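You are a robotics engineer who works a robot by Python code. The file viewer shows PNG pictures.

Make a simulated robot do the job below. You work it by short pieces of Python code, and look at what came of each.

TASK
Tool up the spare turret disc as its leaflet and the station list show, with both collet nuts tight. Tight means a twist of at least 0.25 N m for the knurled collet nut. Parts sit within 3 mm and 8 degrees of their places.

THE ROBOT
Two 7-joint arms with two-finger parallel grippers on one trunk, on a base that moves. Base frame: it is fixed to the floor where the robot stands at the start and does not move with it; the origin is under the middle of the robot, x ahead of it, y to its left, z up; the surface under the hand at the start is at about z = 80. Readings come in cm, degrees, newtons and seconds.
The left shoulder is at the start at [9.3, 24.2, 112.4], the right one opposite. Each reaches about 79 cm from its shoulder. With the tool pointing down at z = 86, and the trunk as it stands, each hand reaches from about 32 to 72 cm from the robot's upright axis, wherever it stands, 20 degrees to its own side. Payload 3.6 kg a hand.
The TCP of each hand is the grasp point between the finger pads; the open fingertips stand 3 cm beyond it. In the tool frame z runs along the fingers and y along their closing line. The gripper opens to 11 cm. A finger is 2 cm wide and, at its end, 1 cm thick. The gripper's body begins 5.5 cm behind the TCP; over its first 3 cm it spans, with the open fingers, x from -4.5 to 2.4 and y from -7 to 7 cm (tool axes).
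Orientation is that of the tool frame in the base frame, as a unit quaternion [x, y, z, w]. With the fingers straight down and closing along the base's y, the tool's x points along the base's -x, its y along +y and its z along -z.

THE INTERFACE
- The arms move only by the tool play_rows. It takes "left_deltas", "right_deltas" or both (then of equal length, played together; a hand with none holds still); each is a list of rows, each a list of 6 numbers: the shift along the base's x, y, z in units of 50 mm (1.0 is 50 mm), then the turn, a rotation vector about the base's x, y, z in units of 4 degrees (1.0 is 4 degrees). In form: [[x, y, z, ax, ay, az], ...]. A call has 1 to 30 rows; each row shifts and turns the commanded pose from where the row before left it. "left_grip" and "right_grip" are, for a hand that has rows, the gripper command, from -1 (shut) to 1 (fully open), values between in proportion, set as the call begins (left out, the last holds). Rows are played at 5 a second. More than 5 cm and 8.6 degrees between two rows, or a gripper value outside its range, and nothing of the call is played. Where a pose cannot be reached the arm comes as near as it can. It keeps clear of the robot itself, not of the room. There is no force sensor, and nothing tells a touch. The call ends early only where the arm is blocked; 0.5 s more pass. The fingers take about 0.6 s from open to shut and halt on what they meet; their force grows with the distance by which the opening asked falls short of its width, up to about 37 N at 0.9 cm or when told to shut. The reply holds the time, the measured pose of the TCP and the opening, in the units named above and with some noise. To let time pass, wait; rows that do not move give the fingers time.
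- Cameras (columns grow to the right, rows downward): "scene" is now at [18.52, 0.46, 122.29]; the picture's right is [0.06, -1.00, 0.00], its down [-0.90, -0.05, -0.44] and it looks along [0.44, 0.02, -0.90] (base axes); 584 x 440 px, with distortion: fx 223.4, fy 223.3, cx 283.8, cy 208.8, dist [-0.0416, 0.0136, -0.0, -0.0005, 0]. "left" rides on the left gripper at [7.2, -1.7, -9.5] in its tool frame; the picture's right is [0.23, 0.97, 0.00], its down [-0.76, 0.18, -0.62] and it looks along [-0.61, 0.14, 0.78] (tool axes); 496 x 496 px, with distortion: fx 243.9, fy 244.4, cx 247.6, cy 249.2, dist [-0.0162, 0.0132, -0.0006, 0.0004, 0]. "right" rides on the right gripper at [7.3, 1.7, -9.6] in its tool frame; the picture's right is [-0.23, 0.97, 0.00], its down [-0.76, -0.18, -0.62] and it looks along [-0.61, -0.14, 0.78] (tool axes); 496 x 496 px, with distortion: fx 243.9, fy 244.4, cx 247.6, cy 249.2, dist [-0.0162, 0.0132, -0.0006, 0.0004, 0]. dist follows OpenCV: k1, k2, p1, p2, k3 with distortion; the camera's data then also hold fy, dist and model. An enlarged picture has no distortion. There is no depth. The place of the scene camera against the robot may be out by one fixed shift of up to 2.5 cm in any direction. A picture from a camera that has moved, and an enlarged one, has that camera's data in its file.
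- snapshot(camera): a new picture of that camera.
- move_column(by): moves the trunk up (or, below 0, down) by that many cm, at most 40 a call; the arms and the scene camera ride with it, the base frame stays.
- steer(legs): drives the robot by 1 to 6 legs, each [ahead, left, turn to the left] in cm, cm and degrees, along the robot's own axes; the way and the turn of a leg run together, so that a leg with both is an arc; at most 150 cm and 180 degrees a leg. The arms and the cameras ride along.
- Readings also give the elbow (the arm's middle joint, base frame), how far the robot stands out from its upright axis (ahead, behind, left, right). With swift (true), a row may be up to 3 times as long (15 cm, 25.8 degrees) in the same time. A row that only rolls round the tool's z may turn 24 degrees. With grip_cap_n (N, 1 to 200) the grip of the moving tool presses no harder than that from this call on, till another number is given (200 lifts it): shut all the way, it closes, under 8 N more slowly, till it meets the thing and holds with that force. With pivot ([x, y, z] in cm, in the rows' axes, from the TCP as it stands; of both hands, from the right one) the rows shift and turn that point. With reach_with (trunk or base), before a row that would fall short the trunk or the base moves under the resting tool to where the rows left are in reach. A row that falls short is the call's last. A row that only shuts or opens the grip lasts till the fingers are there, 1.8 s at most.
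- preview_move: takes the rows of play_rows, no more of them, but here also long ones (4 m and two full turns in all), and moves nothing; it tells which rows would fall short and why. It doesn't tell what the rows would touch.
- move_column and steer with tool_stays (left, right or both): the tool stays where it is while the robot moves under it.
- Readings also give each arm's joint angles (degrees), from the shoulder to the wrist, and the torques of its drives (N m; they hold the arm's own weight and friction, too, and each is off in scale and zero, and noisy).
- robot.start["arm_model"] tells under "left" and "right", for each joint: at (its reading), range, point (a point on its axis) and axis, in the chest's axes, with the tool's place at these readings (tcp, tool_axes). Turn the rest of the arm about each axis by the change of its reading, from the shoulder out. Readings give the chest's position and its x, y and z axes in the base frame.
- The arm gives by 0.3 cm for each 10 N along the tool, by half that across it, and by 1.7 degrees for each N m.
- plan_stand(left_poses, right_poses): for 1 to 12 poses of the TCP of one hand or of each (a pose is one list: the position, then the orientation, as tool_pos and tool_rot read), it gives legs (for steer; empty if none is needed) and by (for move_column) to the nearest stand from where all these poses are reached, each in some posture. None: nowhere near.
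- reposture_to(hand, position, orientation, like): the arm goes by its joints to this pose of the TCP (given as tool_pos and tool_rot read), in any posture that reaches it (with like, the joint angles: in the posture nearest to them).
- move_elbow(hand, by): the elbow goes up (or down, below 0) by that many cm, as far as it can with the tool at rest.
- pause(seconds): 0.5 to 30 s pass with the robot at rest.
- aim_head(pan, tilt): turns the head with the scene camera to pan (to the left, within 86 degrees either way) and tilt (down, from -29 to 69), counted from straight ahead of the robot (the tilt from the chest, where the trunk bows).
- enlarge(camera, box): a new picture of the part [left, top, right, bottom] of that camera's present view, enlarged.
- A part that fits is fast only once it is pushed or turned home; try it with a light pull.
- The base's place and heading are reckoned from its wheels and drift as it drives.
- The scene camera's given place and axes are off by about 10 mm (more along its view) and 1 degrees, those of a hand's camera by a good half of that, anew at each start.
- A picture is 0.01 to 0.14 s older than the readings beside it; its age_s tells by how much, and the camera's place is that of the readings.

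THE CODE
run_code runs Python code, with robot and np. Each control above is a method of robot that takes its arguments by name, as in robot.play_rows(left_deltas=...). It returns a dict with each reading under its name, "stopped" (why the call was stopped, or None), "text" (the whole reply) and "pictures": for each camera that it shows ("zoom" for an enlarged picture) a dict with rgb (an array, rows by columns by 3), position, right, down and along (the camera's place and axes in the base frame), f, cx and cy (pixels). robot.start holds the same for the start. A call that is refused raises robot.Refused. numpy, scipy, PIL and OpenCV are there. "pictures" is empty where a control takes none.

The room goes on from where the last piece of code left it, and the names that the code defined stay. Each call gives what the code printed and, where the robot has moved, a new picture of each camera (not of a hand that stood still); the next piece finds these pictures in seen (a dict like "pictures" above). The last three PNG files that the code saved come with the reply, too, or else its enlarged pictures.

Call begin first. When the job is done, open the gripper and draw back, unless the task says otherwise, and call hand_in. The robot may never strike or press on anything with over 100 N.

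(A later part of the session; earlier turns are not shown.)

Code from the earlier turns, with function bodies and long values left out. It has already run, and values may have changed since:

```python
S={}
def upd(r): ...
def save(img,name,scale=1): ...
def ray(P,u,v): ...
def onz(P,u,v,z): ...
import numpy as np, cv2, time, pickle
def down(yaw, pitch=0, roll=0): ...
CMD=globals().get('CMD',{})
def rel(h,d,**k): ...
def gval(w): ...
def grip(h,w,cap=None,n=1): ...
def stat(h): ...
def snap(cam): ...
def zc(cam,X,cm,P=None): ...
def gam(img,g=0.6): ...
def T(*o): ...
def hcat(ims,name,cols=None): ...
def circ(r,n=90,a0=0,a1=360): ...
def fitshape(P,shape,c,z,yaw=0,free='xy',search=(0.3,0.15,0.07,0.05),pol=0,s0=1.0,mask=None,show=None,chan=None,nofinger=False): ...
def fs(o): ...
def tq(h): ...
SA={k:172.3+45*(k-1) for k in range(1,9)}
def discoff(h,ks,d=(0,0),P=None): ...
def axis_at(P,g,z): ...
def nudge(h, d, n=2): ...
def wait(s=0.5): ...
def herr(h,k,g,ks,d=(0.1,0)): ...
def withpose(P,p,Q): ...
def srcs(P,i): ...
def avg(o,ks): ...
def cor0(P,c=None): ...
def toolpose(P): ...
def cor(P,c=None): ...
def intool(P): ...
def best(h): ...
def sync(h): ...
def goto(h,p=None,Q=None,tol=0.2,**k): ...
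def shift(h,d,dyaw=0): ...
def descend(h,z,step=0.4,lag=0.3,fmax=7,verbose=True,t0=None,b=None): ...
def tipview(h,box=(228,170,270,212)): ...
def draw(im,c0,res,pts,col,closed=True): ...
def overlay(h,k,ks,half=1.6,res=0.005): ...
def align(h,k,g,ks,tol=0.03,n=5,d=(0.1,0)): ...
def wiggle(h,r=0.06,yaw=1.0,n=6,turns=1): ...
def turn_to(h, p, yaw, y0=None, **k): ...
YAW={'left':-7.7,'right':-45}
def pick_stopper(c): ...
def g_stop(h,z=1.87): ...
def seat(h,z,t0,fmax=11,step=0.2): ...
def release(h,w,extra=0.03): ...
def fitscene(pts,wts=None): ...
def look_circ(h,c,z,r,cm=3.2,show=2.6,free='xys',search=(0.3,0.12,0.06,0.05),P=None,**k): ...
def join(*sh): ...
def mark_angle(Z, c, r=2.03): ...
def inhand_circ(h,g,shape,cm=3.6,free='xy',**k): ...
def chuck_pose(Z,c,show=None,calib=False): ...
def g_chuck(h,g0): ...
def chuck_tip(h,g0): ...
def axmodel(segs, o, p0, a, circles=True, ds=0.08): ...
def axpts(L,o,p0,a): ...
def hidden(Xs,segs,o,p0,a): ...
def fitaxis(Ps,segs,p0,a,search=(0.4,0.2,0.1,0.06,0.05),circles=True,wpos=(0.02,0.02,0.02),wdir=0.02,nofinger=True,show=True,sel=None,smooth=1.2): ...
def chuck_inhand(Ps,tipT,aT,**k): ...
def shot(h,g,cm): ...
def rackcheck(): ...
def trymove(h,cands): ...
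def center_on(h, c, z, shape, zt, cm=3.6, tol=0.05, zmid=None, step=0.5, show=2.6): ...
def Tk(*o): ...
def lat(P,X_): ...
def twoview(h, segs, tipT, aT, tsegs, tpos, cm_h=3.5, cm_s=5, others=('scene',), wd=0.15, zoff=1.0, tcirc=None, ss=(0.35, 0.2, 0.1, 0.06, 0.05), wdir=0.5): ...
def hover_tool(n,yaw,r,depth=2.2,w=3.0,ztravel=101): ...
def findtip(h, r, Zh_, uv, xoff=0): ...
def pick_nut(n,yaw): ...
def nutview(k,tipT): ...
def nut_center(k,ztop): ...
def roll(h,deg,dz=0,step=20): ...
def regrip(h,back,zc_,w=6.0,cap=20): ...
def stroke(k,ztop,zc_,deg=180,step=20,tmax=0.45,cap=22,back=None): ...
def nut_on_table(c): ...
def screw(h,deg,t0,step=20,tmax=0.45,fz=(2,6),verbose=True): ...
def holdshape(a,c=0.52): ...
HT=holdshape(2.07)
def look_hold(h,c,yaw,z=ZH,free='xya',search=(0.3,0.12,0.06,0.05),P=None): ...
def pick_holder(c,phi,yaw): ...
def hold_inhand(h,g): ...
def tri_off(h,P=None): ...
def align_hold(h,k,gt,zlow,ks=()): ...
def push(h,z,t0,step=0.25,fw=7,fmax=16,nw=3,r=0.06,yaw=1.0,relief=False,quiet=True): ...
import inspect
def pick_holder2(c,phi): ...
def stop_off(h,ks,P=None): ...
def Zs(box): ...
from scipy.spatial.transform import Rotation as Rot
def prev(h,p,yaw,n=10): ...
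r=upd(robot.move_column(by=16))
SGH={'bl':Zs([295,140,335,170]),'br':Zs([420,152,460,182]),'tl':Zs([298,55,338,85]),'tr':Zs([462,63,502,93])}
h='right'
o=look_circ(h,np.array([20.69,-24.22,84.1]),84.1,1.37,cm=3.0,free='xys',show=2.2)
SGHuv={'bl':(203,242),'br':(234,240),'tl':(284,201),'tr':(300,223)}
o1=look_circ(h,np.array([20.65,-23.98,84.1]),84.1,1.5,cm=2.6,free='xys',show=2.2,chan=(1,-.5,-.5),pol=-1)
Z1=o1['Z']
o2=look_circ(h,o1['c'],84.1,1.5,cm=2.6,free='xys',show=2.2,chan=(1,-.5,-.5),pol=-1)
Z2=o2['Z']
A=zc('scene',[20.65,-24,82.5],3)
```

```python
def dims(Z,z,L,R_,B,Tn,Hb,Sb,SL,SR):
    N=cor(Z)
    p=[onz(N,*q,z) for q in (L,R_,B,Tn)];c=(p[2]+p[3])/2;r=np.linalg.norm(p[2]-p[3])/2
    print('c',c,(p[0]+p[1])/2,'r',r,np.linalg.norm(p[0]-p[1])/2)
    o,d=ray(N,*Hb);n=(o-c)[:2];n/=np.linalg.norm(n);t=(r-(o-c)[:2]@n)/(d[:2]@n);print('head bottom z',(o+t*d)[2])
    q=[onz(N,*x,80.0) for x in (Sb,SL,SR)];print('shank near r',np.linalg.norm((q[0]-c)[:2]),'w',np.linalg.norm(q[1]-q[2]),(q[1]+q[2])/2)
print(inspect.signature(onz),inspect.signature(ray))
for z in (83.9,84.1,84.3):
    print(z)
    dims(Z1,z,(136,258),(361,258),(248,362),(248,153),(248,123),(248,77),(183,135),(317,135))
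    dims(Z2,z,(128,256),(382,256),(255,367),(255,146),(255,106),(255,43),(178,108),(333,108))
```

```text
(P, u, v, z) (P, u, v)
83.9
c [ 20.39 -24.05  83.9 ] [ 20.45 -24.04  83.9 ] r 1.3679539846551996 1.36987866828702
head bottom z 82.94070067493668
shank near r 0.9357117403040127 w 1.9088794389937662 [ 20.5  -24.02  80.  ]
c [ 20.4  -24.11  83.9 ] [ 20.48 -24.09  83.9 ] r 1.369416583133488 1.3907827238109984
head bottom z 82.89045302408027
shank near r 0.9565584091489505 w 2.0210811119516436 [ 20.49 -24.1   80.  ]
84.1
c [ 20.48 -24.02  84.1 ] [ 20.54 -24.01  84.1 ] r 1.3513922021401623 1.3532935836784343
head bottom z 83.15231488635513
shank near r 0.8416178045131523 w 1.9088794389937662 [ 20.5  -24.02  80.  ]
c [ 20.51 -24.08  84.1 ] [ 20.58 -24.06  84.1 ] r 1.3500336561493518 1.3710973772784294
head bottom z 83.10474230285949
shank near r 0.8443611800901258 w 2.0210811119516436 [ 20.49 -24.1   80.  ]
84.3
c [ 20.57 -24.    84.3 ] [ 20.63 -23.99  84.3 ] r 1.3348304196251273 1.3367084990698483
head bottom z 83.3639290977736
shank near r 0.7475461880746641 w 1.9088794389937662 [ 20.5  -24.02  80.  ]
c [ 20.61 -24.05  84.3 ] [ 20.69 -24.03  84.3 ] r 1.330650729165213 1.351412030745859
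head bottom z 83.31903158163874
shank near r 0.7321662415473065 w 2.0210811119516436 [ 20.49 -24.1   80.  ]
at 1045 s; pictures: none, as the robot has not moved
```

```python
ZS=83.95;RS=1.37
def look_sl(h,c,z=ZS,free='xy',P=None,search=(0.25,0.1,0.05,0.04),r=RS,arc=105):
    Z=zc(h,[c[0],c[1],z-0.6],2.6,P);tp,tR=toolpose(Z);cp=cor(Z)['position'];far=np.degrees(np.arctan2(c[1]-cp[1],c[0]-cp[0]))
    o=fitshape(Z,circ(r,80,-arc,arc),np.r_[c[:2],z],z,far,free,show=2.0,nofinger=True,search=search)
    o['tool']=tR.T@(o['c']-tp);o['tool3']=tR.T@(o['c3']-tp);o['Z']=Z;o['e']=(o['c']-(tp+tR[:,2]*(z-0.5-tp[2])/tR[2,2]))[:2]
    print(fs(o),'tool',o['tool'],'e',o['e']);return o
o=look_sl(h,[20.45,-24.07]);shift(h,np.r_[o['e'],-0.9]);ok=descend(h,86.1,step=0.5,verbose=1)
for i in range(3):
    o=look_sl(h,o['c'])
    if np.linalg.norm(o['e'])<0.05 or i==2:break
    shift(h,o['e']*.9)
stat(h)
```

```text
c [ 20.43 -24.09  83.95] yaw -163.3 s 1.000 inl 1.00 c3 [ 20.43 -24.09  83.95] tool [-0.23 -0.05  4.72] e [-0.23 -0.07]
cmd 86.10 z 86.14 lag -0.02 F [-1. -3.  1.]
free
c [ 20.51 -24.01  83.95] yaw -163.4 s 1.000 inl 1.00 c3 [ 20.51 -24.01  83.95] tool [ 0.05 -0.06  2.21] e [0.01 0.07]
c [ 20.54 -24.02  83.95] yaw -163.7 s 1.000 inl 1.00 c3 [ 20.54 -24.02  83.95] tool [ 0.03 -0.02  2.17] e [0.02 0.03]
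right p [ 20.63 -24.05  85.94] yaw -150.0 z [-0. -0. -1.] w 4.64 err [ 0.05  0.01 -0.16] [-0.03  0.11  0.02] q [  55.   59.  -99.  127. -158.   84.   23.]
at 1048 s; pictures: scene, right, 2447_zoom.png, 2454_zoom.png, 2457_zoom.png
```

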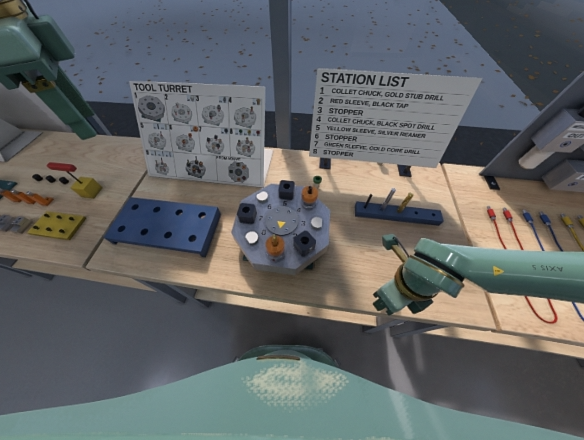

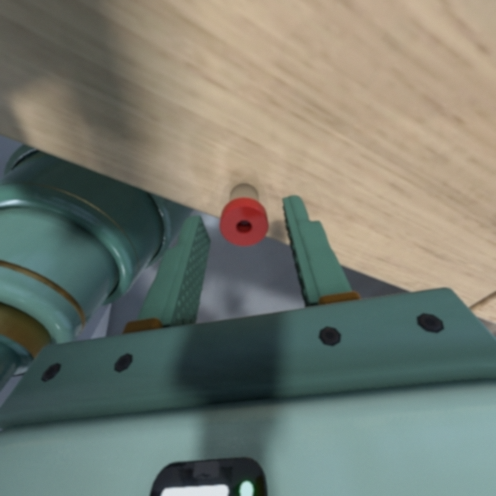

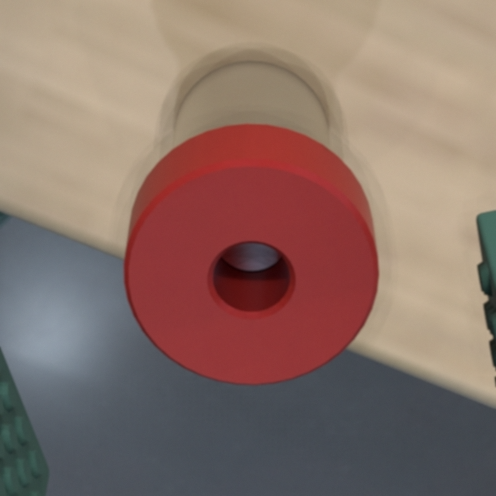

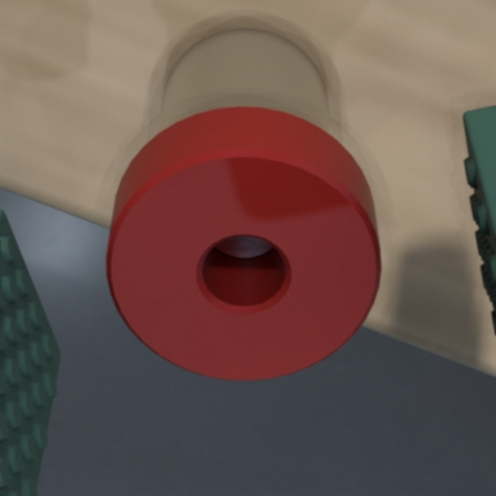

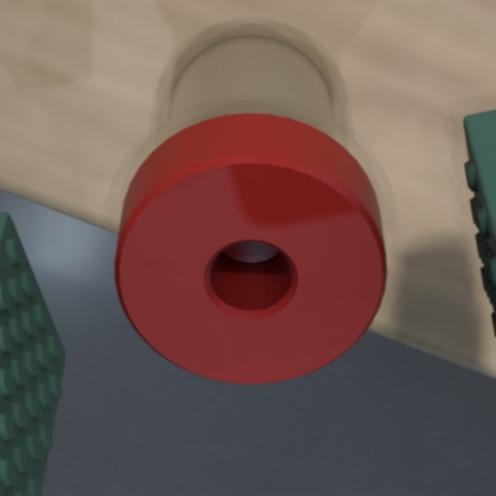

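```python
print('w',grip(h,0,cap=14));o1=look_sl(h,o['c'])
rel(h,[0,0,2],v=0.7)
def sl_inhand(h,g,free='xy'):
    P=snap(h);tp,tR=toolpose(P);c=tp+tR@np.array(g);return look_sl(h,c,c[2],free,P=P)
oi=sl_inhand(h,o1['tool']);stat(h)
```

```text
w 2.69
c [ 20.43 -24.    83.95] yaw -163.1 s 1.000 inl 0.61 c3 [ 20.43 -24.    83.95] tool [-0.02 -0.01  2.13] e [-0.02  0.  ]
c [ 20.46 -24.05  85.97] yaw -163.5 s 1.000 inl 0.66 c3 [ 20.46 -24.05  85.97] tool [-0.02 -0.01  2.13] e [-0.02  0.  ]
right p [ 20.59 -24.08  88.03] yaw -150.0 z [-0. -0. -1.] w 2.69 err [ 0.01 -0.02 -0.07] [-0.03  0.11  0.02] q [  57.   60.  -98.  130. -157.   87.   22.]
at 1051 s; pictures: scene, right, 2461_zoom.png, 2465_zoom.png
```

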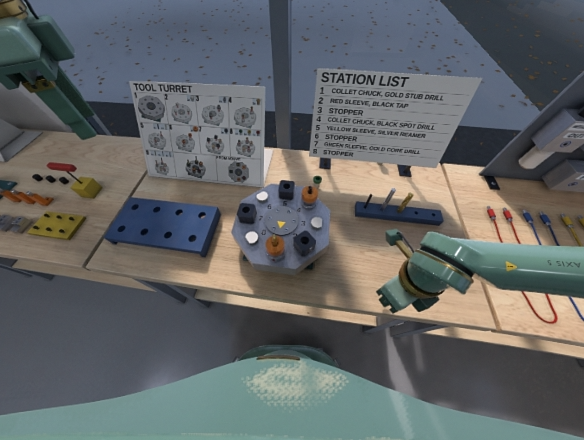

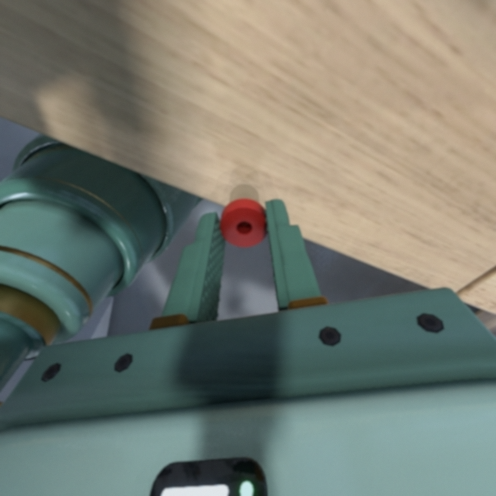

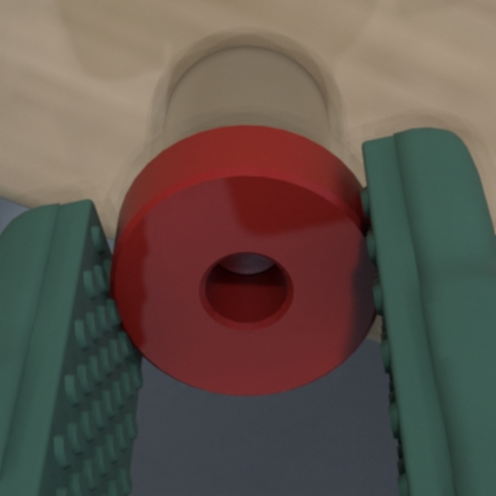

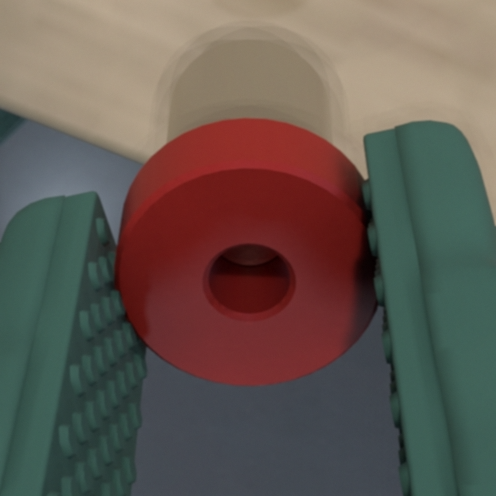

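```python
gs=np.array([-0.02,-0.01,6.13]);ZT=90.85
HC={2:np.array([32.03,-5.17,ZT]),5:np.array([48.68,-0.8,ZT]),7:np.array([40.56,9.52,ZT])}
goto(h,[20.6,-24.05,101],v=2.0);turn_to(h,[HC[2][0],HC[2][1],101],-150,v=2.0);goto(h,[HC[2][0],HC[2][1],99.5],v=1.0);stat(h)
def look_top(h,k,gt,free='xy',P=None,search=(0.3,0.12,0.06,0.05),show=3):
    P=P or snap(h);Z=zc(h,HC[k]-[0,0,0.3],3.9,P);o=fitshape(Z,HT,HC[k],ZT,SA[k],free,show=show,nofinger=True,search=search)
    o['e']=o['c'][:2]-axis_at(P,gt,ZT)[:2];o['Z']=Z;print(fs(o),'e',o['e']);return o
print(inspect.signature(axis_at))
o=look_top(h,2,gs,'xyas');o=look_top(h,2,gs)
```

```text
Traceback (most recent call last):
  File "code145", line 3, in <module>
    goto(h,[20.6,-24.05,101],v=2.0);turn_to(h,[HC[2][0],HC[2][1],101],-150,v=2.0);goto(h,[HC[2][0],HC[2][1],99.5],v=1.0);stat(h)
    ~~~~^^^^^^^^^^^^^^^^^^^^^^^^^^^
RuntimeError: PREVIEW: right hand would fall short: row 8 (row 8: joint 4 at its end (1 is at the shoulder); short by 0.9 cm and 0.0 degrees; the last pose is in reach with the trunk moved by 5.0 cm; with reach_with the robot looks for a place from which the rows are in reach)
at 1051 s; pictures: scene
```

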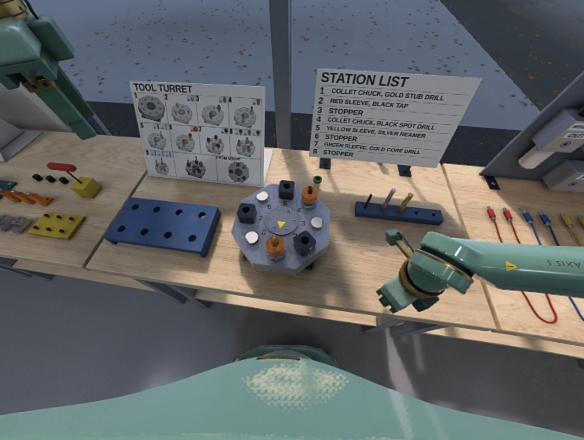

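```python
goto(h,[22,-24.05,93],v=2.0);goto(h,[27,-20,101],v=2.0);turn_to(h,[HC[2][0],HC[2][1],101],-150,v=2.0);goto(h,[HC[2][0],HC[2][1],99.5],v=1.0);stat(h)
def look_top(h,k,gt,free='xy',P=None,search=(0.3,0.12,0.06,0.05),show=3):
    P=P or snap(h);Z=zc(h,HC[k]-[0,0,0.3],3.9,P);o=fitshape(Z,HT,HC[k],ZT,SA[k],free,show=show,nofinger=True,search=search)
    o['e']=o['c'][:2]-axis_at(P,gt,ZT)[:2];o['Z']=Z;print(fs(o),'e',o['e']);return o
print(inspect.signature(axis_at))
o=look_top(h,2,gs,'xyas');o=look_top(h,2,gs)
```

```text
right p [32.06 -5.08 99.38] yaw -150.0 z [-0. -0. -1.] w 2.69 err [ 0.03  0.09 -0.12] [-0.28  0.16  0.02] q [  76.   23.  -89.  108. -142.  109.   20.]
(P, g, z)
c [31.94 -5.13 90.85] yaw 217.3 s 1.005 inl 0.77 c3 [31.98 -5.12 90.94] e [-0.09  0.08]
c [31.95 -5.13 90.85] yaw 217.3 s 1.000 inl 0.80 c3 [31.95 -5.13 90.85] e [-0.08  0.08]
at 1060 s; pictures: scene, right, 2480_zoom.png, 2482_zoom.png
```

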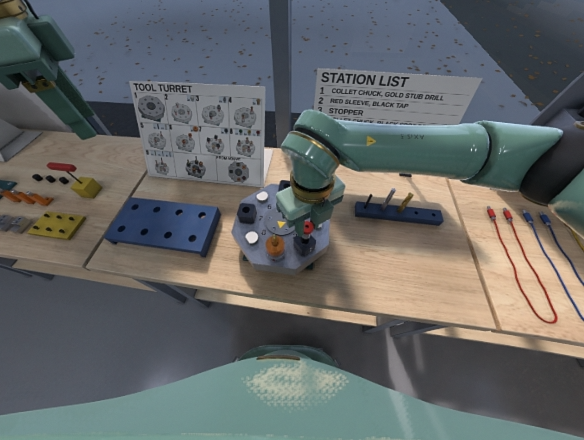

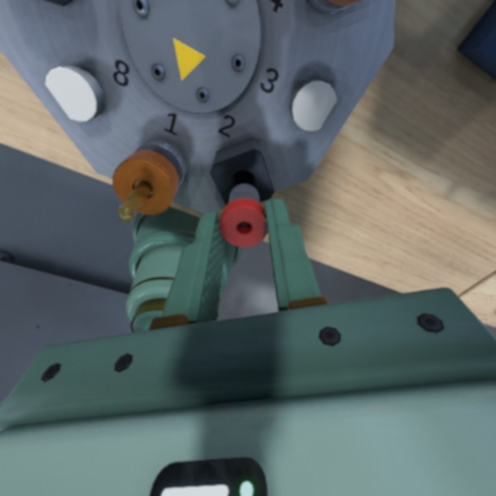

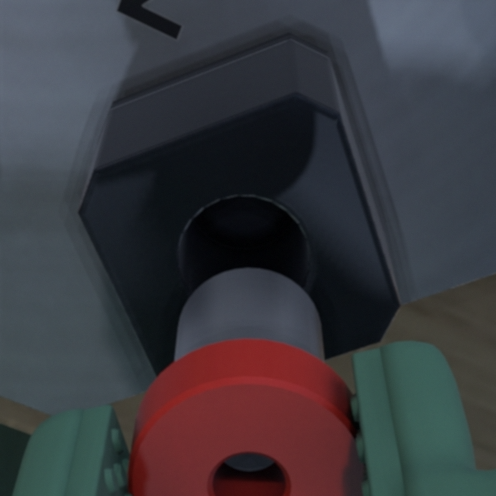

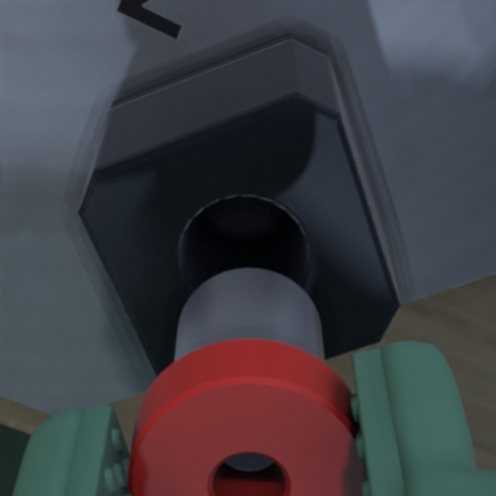

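```python
def tipfit(h,gt,r,P=None,search=(0.15,0.07,0.04)):
    # near arc of the lower end of what is held, in tool axes
    P=P or snap(h);tp,tR=toolpose(P);c=tp+tR@gt;Z=zc(h,c,max(1.6,r*2.2),P);cp=cor(Z)['position'];near=np.degrees(np.arctan2(cp[1]-c[1],cp[0]-c[0]))
    o=fitshape(Z,circ(r,60,-75,75),c,c[2],near,'xy',search=search,nofinger=True);g=tR.T@(o['c']-tp);print('tip in tool',g,'inl %.2f'%o['inl']);return g,Z
g,Z=tipfit(h,gs,0.98)
shift(h,np.r_[o['e'],ZT+0.4+gs[2]-CMD[h][0][2]])
for i in range(3):
    o=look_top(h,2,gs)
    if np.linalg.norm(o['e'])<0.04 or i==2:break
    shift(h,o['e']*.85)
A=zc('scene',HC[2]+[0,0,1],3);Z=shot(h,gs,2.0)
hcat([gam(Z['rgb']),gam(A['rgb'])],'a.png',2)
```

```text
tip in tool [-0.1  -0.04  6.13] inl 1.00
c [31.96 -5.16 90.85] yaw 217.3 s 1.000 inl 0.65 c3 [31.96 -5.16 90.85] e [ 0.   -0.13]
c [31.92 -5.16 90.85] yaw 217.3 s 1.000 inl 0.68 c3 [31.92 -5.16 90.85] e [ 0.11 -0.01]
c [32.02 -5.13 90.85] yaw 217.3 s 1.000 inl 0.69 c3 [32.02 -5.13 90.85] e [0.05 0.07]
at 1062 s; pictures: scene, right, a.png
```

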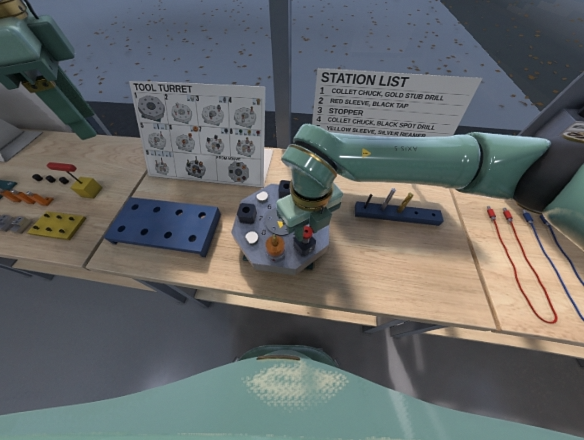

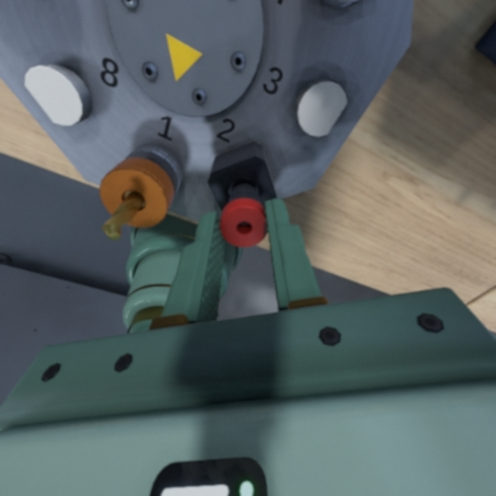

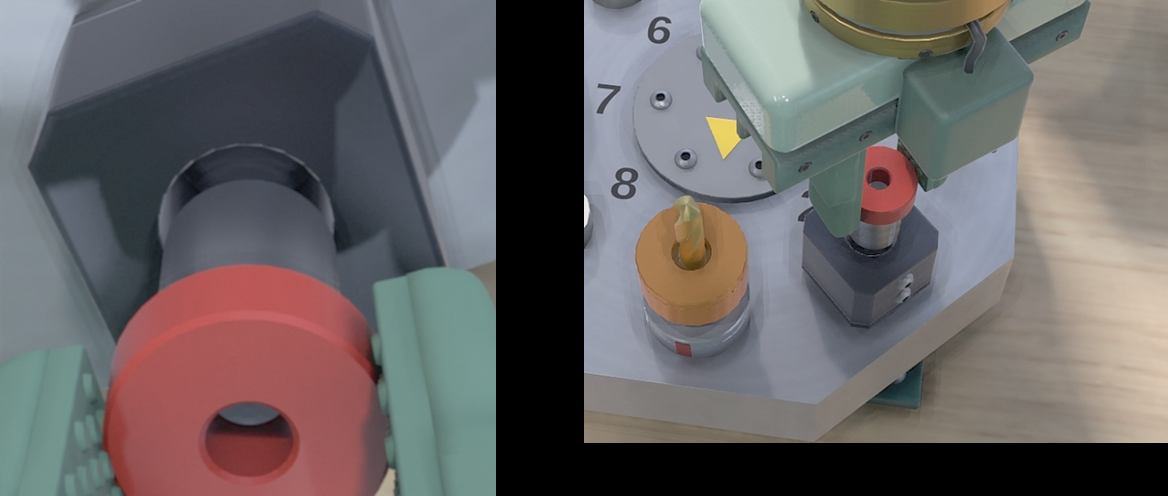

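```python
shift(h,[0.05,0.055,0]);t0=tq(h)
r=push(h,ZT+3.13+0.25,t0,step=0.2,fw=4,fmax=7,nw=2,r=0.06,yaw=0,quiet=False);print(r);stat(h)
Z=shot(h,[0,0,3],2.6)
```

```text
cmd 97.38 z 97.59 F [0. 0. 0.]
cmd 97.18 z 97.29 F [0. 2. 1.]
cmd 96.98 z 97.11 F [1. 1. 1.]
cmd 96.78 z 97.00 F [-1. -0.  1.]
cmd 96.58 z 96.84 F [-1. -0.  8.]  wiggled: z 96.51 F [-1.  2.  3.]
cmd 96.38 z 96.36 F [-1.  3.  2.]
cmd 96.18 z 96.19 F [-1.  4.  2.]
cmd 95.98 z 95.88 F [-1.  4.  1.]
cmd 95.78 z 95.77 F [-0.  5.  2.]
cmd 95.58 z 95.47 F [0. 3. 2.]
cmd 95.38 z 95.37 F [1. 3. 3.]
cmd 95.18 z 95.00 F [0. 2. 1.]
cmd 94.98 z 94.88 F [-0.  3.  1.]
cmd 94.78 z 94.71 F [-1.  3.  2.]
cmd 94.58 z 94.47 F [-1.  1.  1.]
cmd 94.38 z 94.29 F [-0.  0.  2.]
cmd 94.23 z 94.14 F [-0. -0.  1.]
True
right p [32.14 -5.19 94.14] yaw -149.9 z [-0.01  0.   -1.  ] w 2.69 err [ 0.04 -0.04 -0.09] [0.02 0.36 0.13] q [  71.   22.  -92.  104. -145.  103.   21.]
at 1073 s; pictures: scene, right, 2519_zoom.png
```

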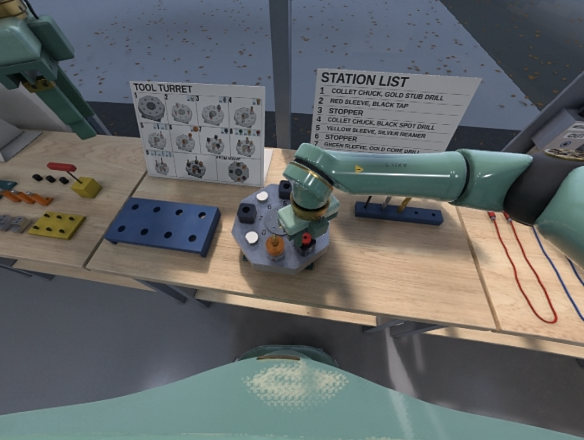

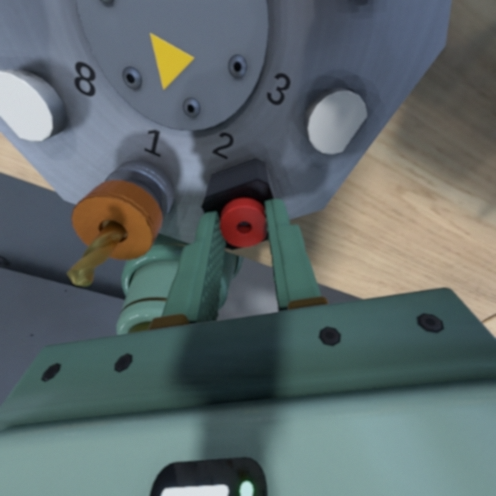

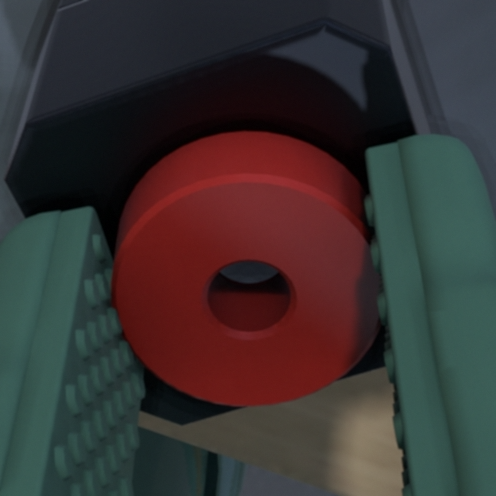

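```python
r=seat(h,ZT+3.13-0.6,t0,fmax=8,step=0.15);stat(h)
print(release(h,4.0))
o=look_sl(h,HC[2],ZT+1.0,'xys')
rel(h,[0,0,3],v=1.0);o=look_sl(h,HC[2],ZT+1.0,'xys')
rel(h,[0,0,6],v=2.0)
A=zc('scene',HC[2]+[0,0,0],3);save(gam(A['rgb']),'a.png')
```

```text
cmd 93.93 z 94.01 F [-1. -1.  6.]
cmd 93.78 z 93.99 F [-1. -2.  9.]
right p [32.33 -5.18 93.93] yaw -149.8 z [ 0.  0. -1.] w 2.69 err [ 0.23 -0.03  0.15] [ 0.   -0.    0.16] q [  71.   22.  -92.  104. -146.  103.   21.]
3.99
c [32.17 -5.23 91.85] yaw -164.1 s 1.018 inl 1.00 c3 [32.31 -5.19 92.06] tool [-0.07 -0.03  2.12] e [-0.07 -0.01]
c [32.   -5.12 91.85] yaw -162.5 s 1.022 inl 1.00 c3 [32.16 -5.07 92.16] tool [-0.16  0.03  5.19] e [-0.12 -0.1 ]
at 1078 s; pictures: scene, right, a.png
```

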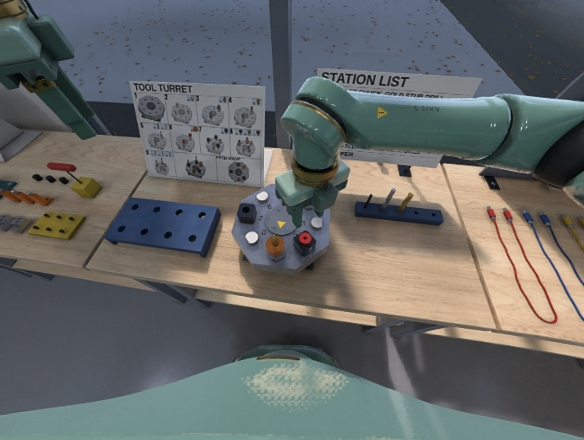

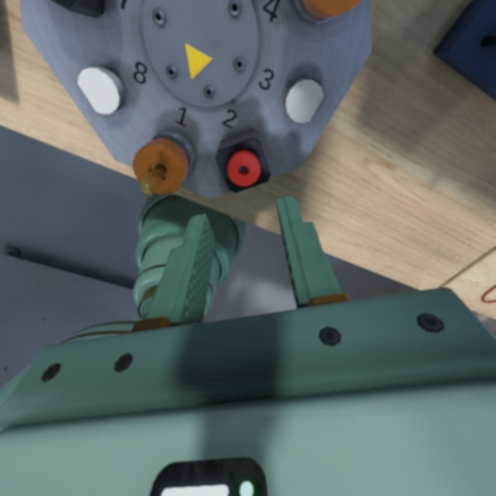

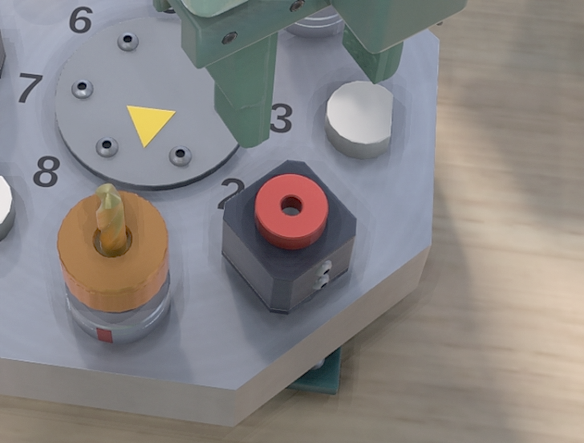

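```python
goto(h,[33,-8,108],v=2.5);turn_to(h,[36,-36,121],-100,v=3)
r=upd(robot.move_column(by=-16));print(r['stopped']);sync('left');sync('right');stat('left');stat('right');print(S['chest position'],S['trunk travel left (down, up)'])
upd(robot.aim_head(pan=-20,tilt=35))
P=snap('scene');save(P['rgb'],'a.png')
```

```text
None
left p [ 38.12  29.69 105.06] yaw -59.9 z [-0.  0. -1.] w 5.24 err [-0.04 -0.02 -0.02] [ 0.04 -0.04  0.02] q [ 122.   63.  -92.  115.  150. -126.   38.]
right p [ 36.05 -36.01 104.95] yaw -100.4 z [ 0. -0. -1.] w 3.99 err [-0.05 -0.02 -0.06] [-0.03  0.03 -0.04] q [ 114.   74.  -82.  116. -128.  135.  -85.]
[1.49, 0.06, 112.82] [-24.1, 52.2]
at 1086 s; pictures: scene, right, left, a.png
```

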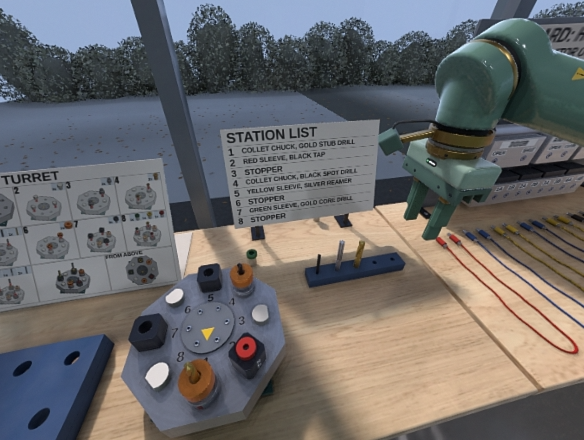

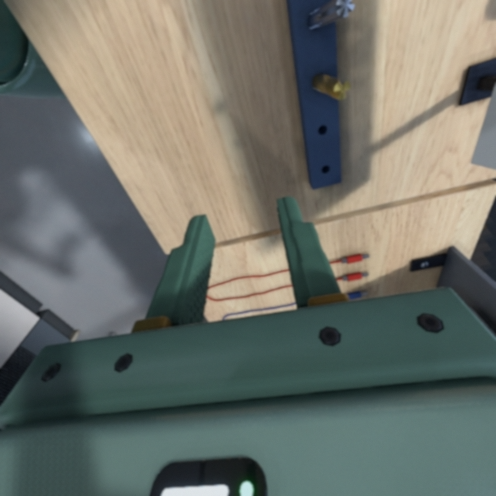

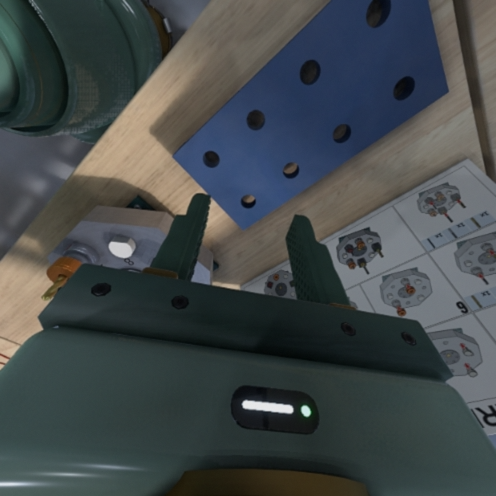

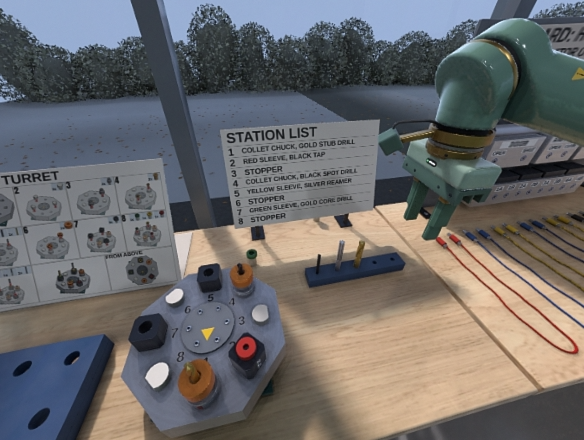

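```python
SGL={'bl':Zs([215,212,255,242]),'br':Zs([352,195,392,225]),'tl':Zs([200,113,240,143]),'tr':Zs([360,105,400,135])}
hcat([SGL[k]['rgb'] for k in SGL],'a.png',2)
```

```text
at 1086 s; pictures: a.png
```

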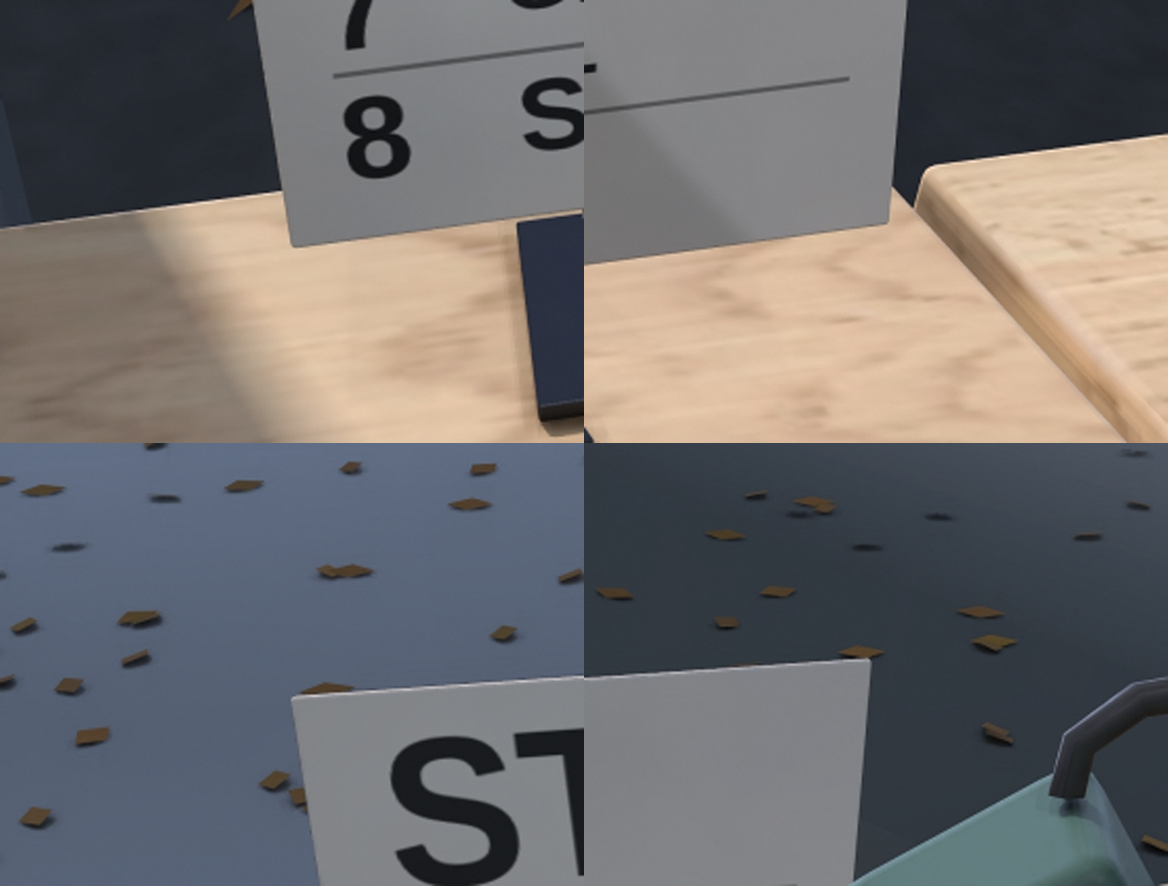

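```python
SGLuv={'bl':(292,247),'br':(305,223),'tl':(291,254),'tr':(287,216)}
SIGN={}
for k in SGL:
    SIGN[k]=T((SGH[k],*SGHuv[k]),(SGL[k],*SGLuv[k]));print(k,SIGN[k])
A=zc('scene',[67.5,-36,81],8);save(A['rgb'],'a.png');print(cor(A)['position'])
```

```text
Traceback (most recent call last):
  File "code152", line 4, in <module>
    SIGN[k]=T((SGH[k],*SGHuv[k]),(SGL[k],*SGLuv[k]));print(k,SIGN[k])
            ~^^^^^^^^^^^^^^^^^^^^^^^^^^^^^^^^^^^^^^^
  File "code21", line 1, in T
    def T(*o): return tri([(cor(P),u,v) for P,u,v in o])
                            ~~~^^^
KeyError: 'cam'
at 1086 s; pictures: none, as the robot has not moved
```

```python
A=zc('scene',[67.5,-36,81],8);print({k:(v if k!='rgb' else None) for k,v in A.items()})
for D in (SGH,SGL):
    for k in D:D[k]['cam']='scene'
for k in SGL:
    SIGN[k]=T((SGH[k],*SGHuv[k]),(SGL[k],*SGLuv[k]));print(k,SIGN[k])
save(A['rgb'],'a.png');print(cor(A)['position'])
```

```text
{'position': array([ 15.95,  -4.13, 127.49]), 'right': array([-0.34, -0.94,  0.  ]), 'down': array([-0.54,  0.2 , -0.82]), 'along': array([ 0.77, -0.28, -0.57]), 'f': 1334.5, 'cx': 58.6, 'cy': 162.6, 'age_s': 0.052, 'rgb': None, 'cam': 'scene', 'S': {'stopped': None, 'text': 'time_s: 1086.5\nleft_tool_pos: [38.19, 29.68, 104.98]\nleft_tool_rot: [0.499, 0.867, 0.0, 0.001]\nleft_width: 5.24\nleft_joint angles: [121.4, 63.2, -91.4, 115.4, 148.9, -125.3, 37.7]\nleft_joint torques: [10.92, -1.21, 7.34, -1.23, 0.03, 0.1, 0.03]\nleft_elbow: [19.06, 50.91, 118.11]\nright_tool_pos: [36.1, -36.01, 104.92]\nright_tool_rot: [0.768, 0.64, -0.001, 0.003]\nright_width: 3.99\nright_joint angles: [114.2, 73.6, -81.8, 116.3, -128.3, 135.1, -85.4]\nright_joint torques: [12.58, -2.18, 4.54, -0.15, -0.09, 0.03, -0.01]\nright_elbow: [14.65, -53.41, 115.35]\ntrunk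 travel left (down, up): [-24.1, 52.2]\nrobot x, y, heading: [-6.12, 0.24, 0.3]\nstands out: [50.2, 30.3, 57.3, 60.0]\nchest position: [1.53, 0.05, 112.81]\nchest axes: [[0.9787, -0.0005, -0.2054], [0.0005, 1.0, 0.0], [0.2054, -0.0001, 0.9787]]\nhead pan, tilt: [-20.0, 35.0]', 'time_s': 1086.5, 'left_tool_pos': [38.19, 29.68, 104.98], 'left_tool_rot': [0.499, 0.867, 0.0, 0.001], 'left_width': 5.24, 'left_joint angles': [121.4, 63.2, -91.4, 115.4, 148.9, -125.3, 37.7], 'left_joint torques': [10.92, -1.21, 7.34, -1.23, 0.03, 0.1, 0.03], 'left_elbow': [19.06, 50.91, 118.11], 'right_tool_pos': [36.1, -36.01, 104.92], 'right_tool_rot': [0.768, 0.64, -0.001, 0.003], 'right_width': 3.99, 'right_joint angles': [114.2, 73.6, -81.8, 116.3, -128.3, 135.1, -85.4], 'right_joint torques': [12.58, -2.18, 4.54, -0.15, -0.09, 0.03, -0.01], 'right_elbow': [14.65, -53.41, 115.35], 'trunk travel left (down, up)': [-24.1, 52.2], 'robot x, y, heading': [-6.12, 0.24, 0.3], 'stands out': [50.2, 30.3, 57.3, 60.0], 'chest position': [1.53, 0.05, 112.81], 'chest axes': [[0.9787, -0.0005, -0.2054], [0.0005, 1.0, 0.0], [0.2054, -0.0001, 0.9787]], 'head pan, tilt': [-20.0, 35.0], 'arm_model': {'left': {'at': [136.61, 47.05, -99.66, 89.95, 163.68, -134.28, 94.19], 'range': [[-66.0, 170.0], [-23.0, 147.0], [-147.0, 147.0], [2.0, 144.0], [-164.0, 164.0], [-164.0, 164.0], [-172.0, 172.0]], 'point': [[1.93, 17.36, 0.02], [1.93, 24.16, 0.02], [6.31, 31.01, 4.66], [18.32, 45.04, 16.67], [25.38, 40.99, 21.89], [37.48, 27.85, 29.92], [38.61, 27.85, 24.53]], 'axis': [[0.0, -1.0, -0.0001], [-0.7271, -0.0001, 0.6866], [-0.4678, -0.7319, -0.4954], [0.6324, 0.1144, -0.7661], [-0.6178, 0.6711, -0.4098], [-0.9483, 0.0624, 0.3112], [-0.2063, 0.0004, 0.9785]], 'slides': [False, False, False, False, False, False, False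], 'tcp': [41.4, 27.84, 11.32], 'tool_axes': [[-0.9785, -0.0012, -0.2063], [-0.0011, 1.0, -0.0006], [0.2063, -0.0004, -0.9785]]}, 'right': {'at': [132.48, 32.53, -96.49, 107.28, -99.36, 112.76, -143.15], 'range': [[-66.0, 170.0], [-23.0, 147.0], [-147.0, 147.0], [2.0, 144.0], [-164.0, 164.0], [-164.0, 164.0], [-172.0, 172.0]], 'point': [[1.93, -17.38, 0.01], [1.93, -24.18, 0.01], [7.74, -29.21, 5.35], [22.69, -38.52, 18.6], [27.26, -30.44, 21.31], [32.44, -11.65, 23.19], [33.57, -11.65, 17.81]], 'axis': [[0.0, -1.0, -0.0001], [0.6757, 0.0001, -0.7371], [0.6215, -0.5378, 0.5697], [-0.6266, 0.0952, 0.7735], [0.2644, 0.9596, 0.0961], [-0.4059, 0.6927, -0.5962], [0.2051, -0.0001, -0.9787]], 'slides': [False, False, False, False, False, False, False], 'tcp': [36.34, -11.65, 4.6], 'tool_axes': [[-0.9787, -0.0004, -0.2051], [-0.0004, 1.0, -0.0002], [0.2051, -0.0001, -0.9787]]}}, 'left hand out of reach, approached as far as the arm can': 'row 5 (row 5: joint 1, 5 at its end (1 is at the shoulder); short by 1.1 cm and 0.0 degrees)', "left joints allow a turn about the tool's z of": [230.0, -160.0], "right joints allow a turn about the tool's z of": [280.0, -90.0], 'stopped in row 1 (left hand)': 'the arm was blocked; the commanded pose is now the measured one'}}
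bl (array([65.5 , -7.94, 86.35]), [0.08, 0.08])
br (array([ 59.23, -47.82,  87.06]), [0.05, 0.05])
tl (array([ 71.36,  -8.8 , 111.27]), [0.08, 0.08])
tr (array([ 65.65, -48.75, 111.36]), [0.02, 0.02])
[ 16.64  -6.1  125.62]
at 1086 s; pictures: a.png
```

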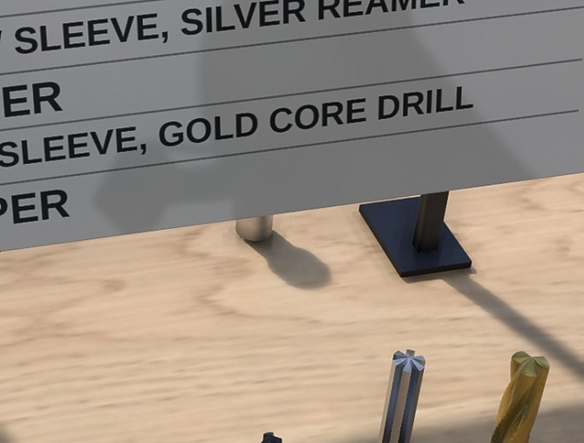

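```python
YB=onz(cor(A),254,232,80.0);print('yellow base',YB)
SGL['y']=A
upd(robot.aim_head(pan=0,tilt=55))
YAW['right']=-100.4
turn_to(h,[48,-42,104],-100,v=2.5);stat(h)
P=snap(h);V1=zc(h,[59.5,-47.8,86.5],4,P);V1b=zc(h,[65,-42.5,80.5],6,P);P1=P
hcat([V1['rgb'],V1b['rgb']],'a.png',2)
```

```text
yellow base [ 68.44 -34.3   80.  ]
right p [ 47.96 -42.04 103.88] yaw -99.8 z [-0.01  0.   -1.  ] w 3.99 err [-0.04 -0.04 -0.12] [0.03 0.32 0.18] q [ 114.   60.  -88.   81. -132.  130. -105.]
at 1090 s; pictures: scene, right, a.png
```

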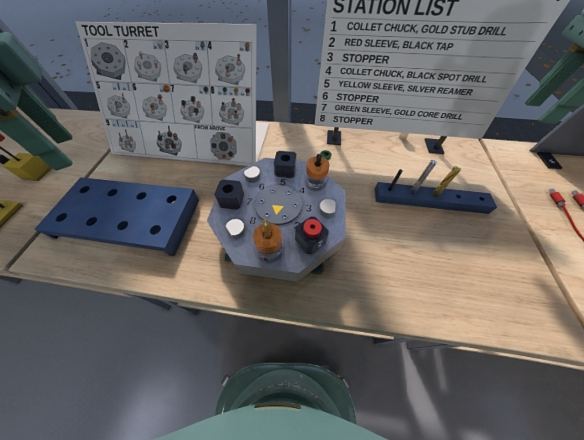

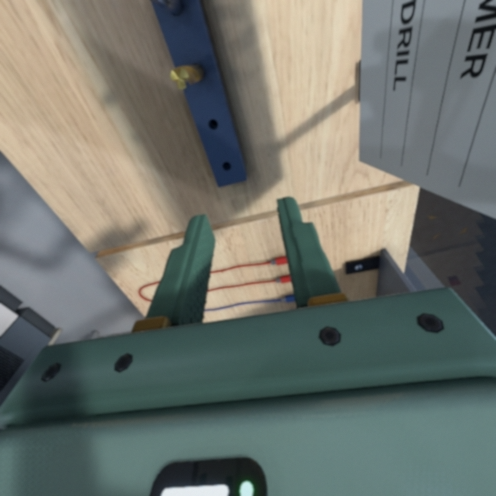

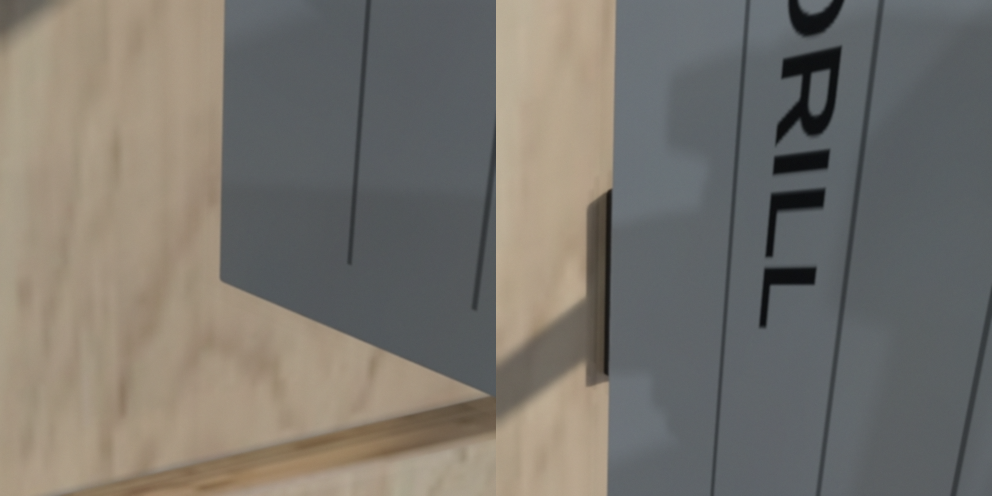

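```python
def tiltQ(yaw,tilt):
    # fingers lean forward (away from the camera side) by tilt degrees from straight down
    Q=down(yaw);return Rot.from_rotvec(np.radians(-tilt)*Q[:,1]*(-1)).as_matrix()@Q
Q=tiltQ(0,30);print(Q.round(2))
print(T((V1,219,280),(SGL['br'],*SGLuv['br']),(SGH['br'],*SGHuv['br'])))
turn_to(h,[36,-50,100],-60,v=2.5);stat(h)
P=snap(h);V2=zc(h,[59.5,-47.8,86.5],4,P);save(V2['rgb'],'a.png')
```

```text
[[-0.87  0.   -0.5 ]
 [ 0.    1.    0.  ]
 [ 0.5   0.   -0.87]]
(array([ 58.69, -47.45,  87.54]), [0.2, 0.1, 0.13])
right p [ 35.95 -49.98  99.95] yaw -59.9 z [-0.01 -0.   -1.  ] w 3.99 err [-0.05  0.02 -0.05] [-0.03  0.41  0.1 ] q [ 116.   86.  -93.  102. -131.  126. -149.]
at 1092 s; pictures: scene, right, a.png
```

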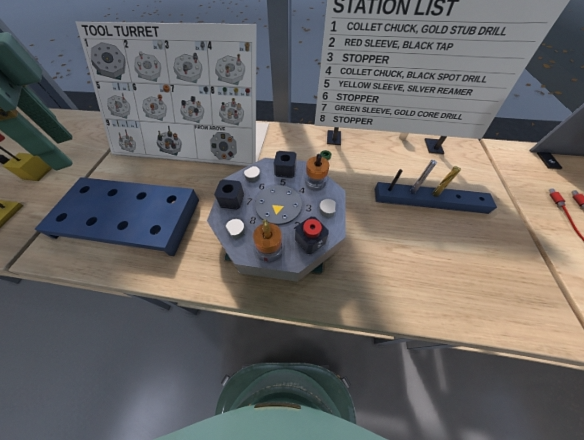

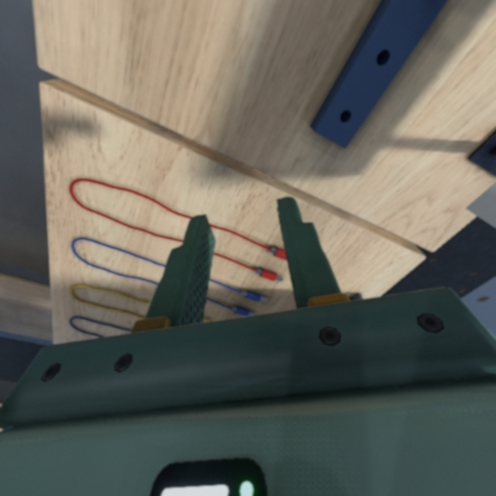

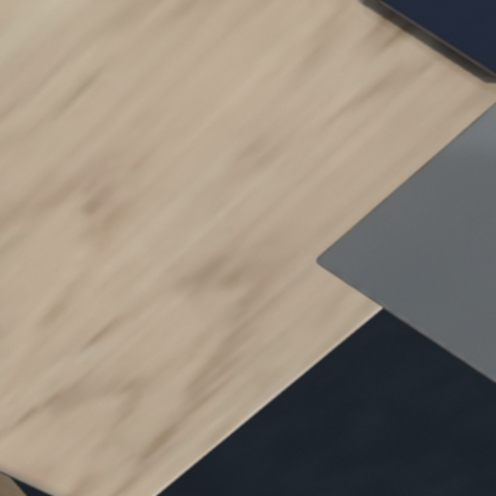

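```python
def tiltQ(yaw,tilt):
    Q=down(yaw);return Rot.from_rotvec(np.radians(-tilt)*Q[:,1]).as_matrix()@Q
print(T((V1,219,280),(V2,316,261)));print(T((V1,219,280),(V2,316,261),(SGL['br'],*SGLuv['br']),(SGH['br'],*SGHuv['br'])))
turn_to(h,[45,-30,104],-70,v=2.5);turn_to(h,[52,-16,104],-70,v=2.5,grip=gval(4.6));stat(h)
P=snap(h);V3=zc(h,[65.3,-7.9,87],4,P);V3g=zc(h,[57.9,-11.05,83],4,P);hcat([V3['rgb'],V3g['rgb']],'a.png',2)
```

```text
(array([ 58.61, -47.66,  87.54]), [0.03, 0.03])
(array([ 58.82, -47.62,  87.36]), [0.2, 0.11, 0.11, 0.17])
right p [ 52.07 -16.21 104.03] yaw -70.2 z [-0. -0. -1.] w 4.56 err [ 0.07 -0.21  0.03] [-0.03  0.16 -0.21] q [ 112.   28.  -86.   77. -127.  125. -103.]
at 1097 s; pictures: scene, right, a.png
```

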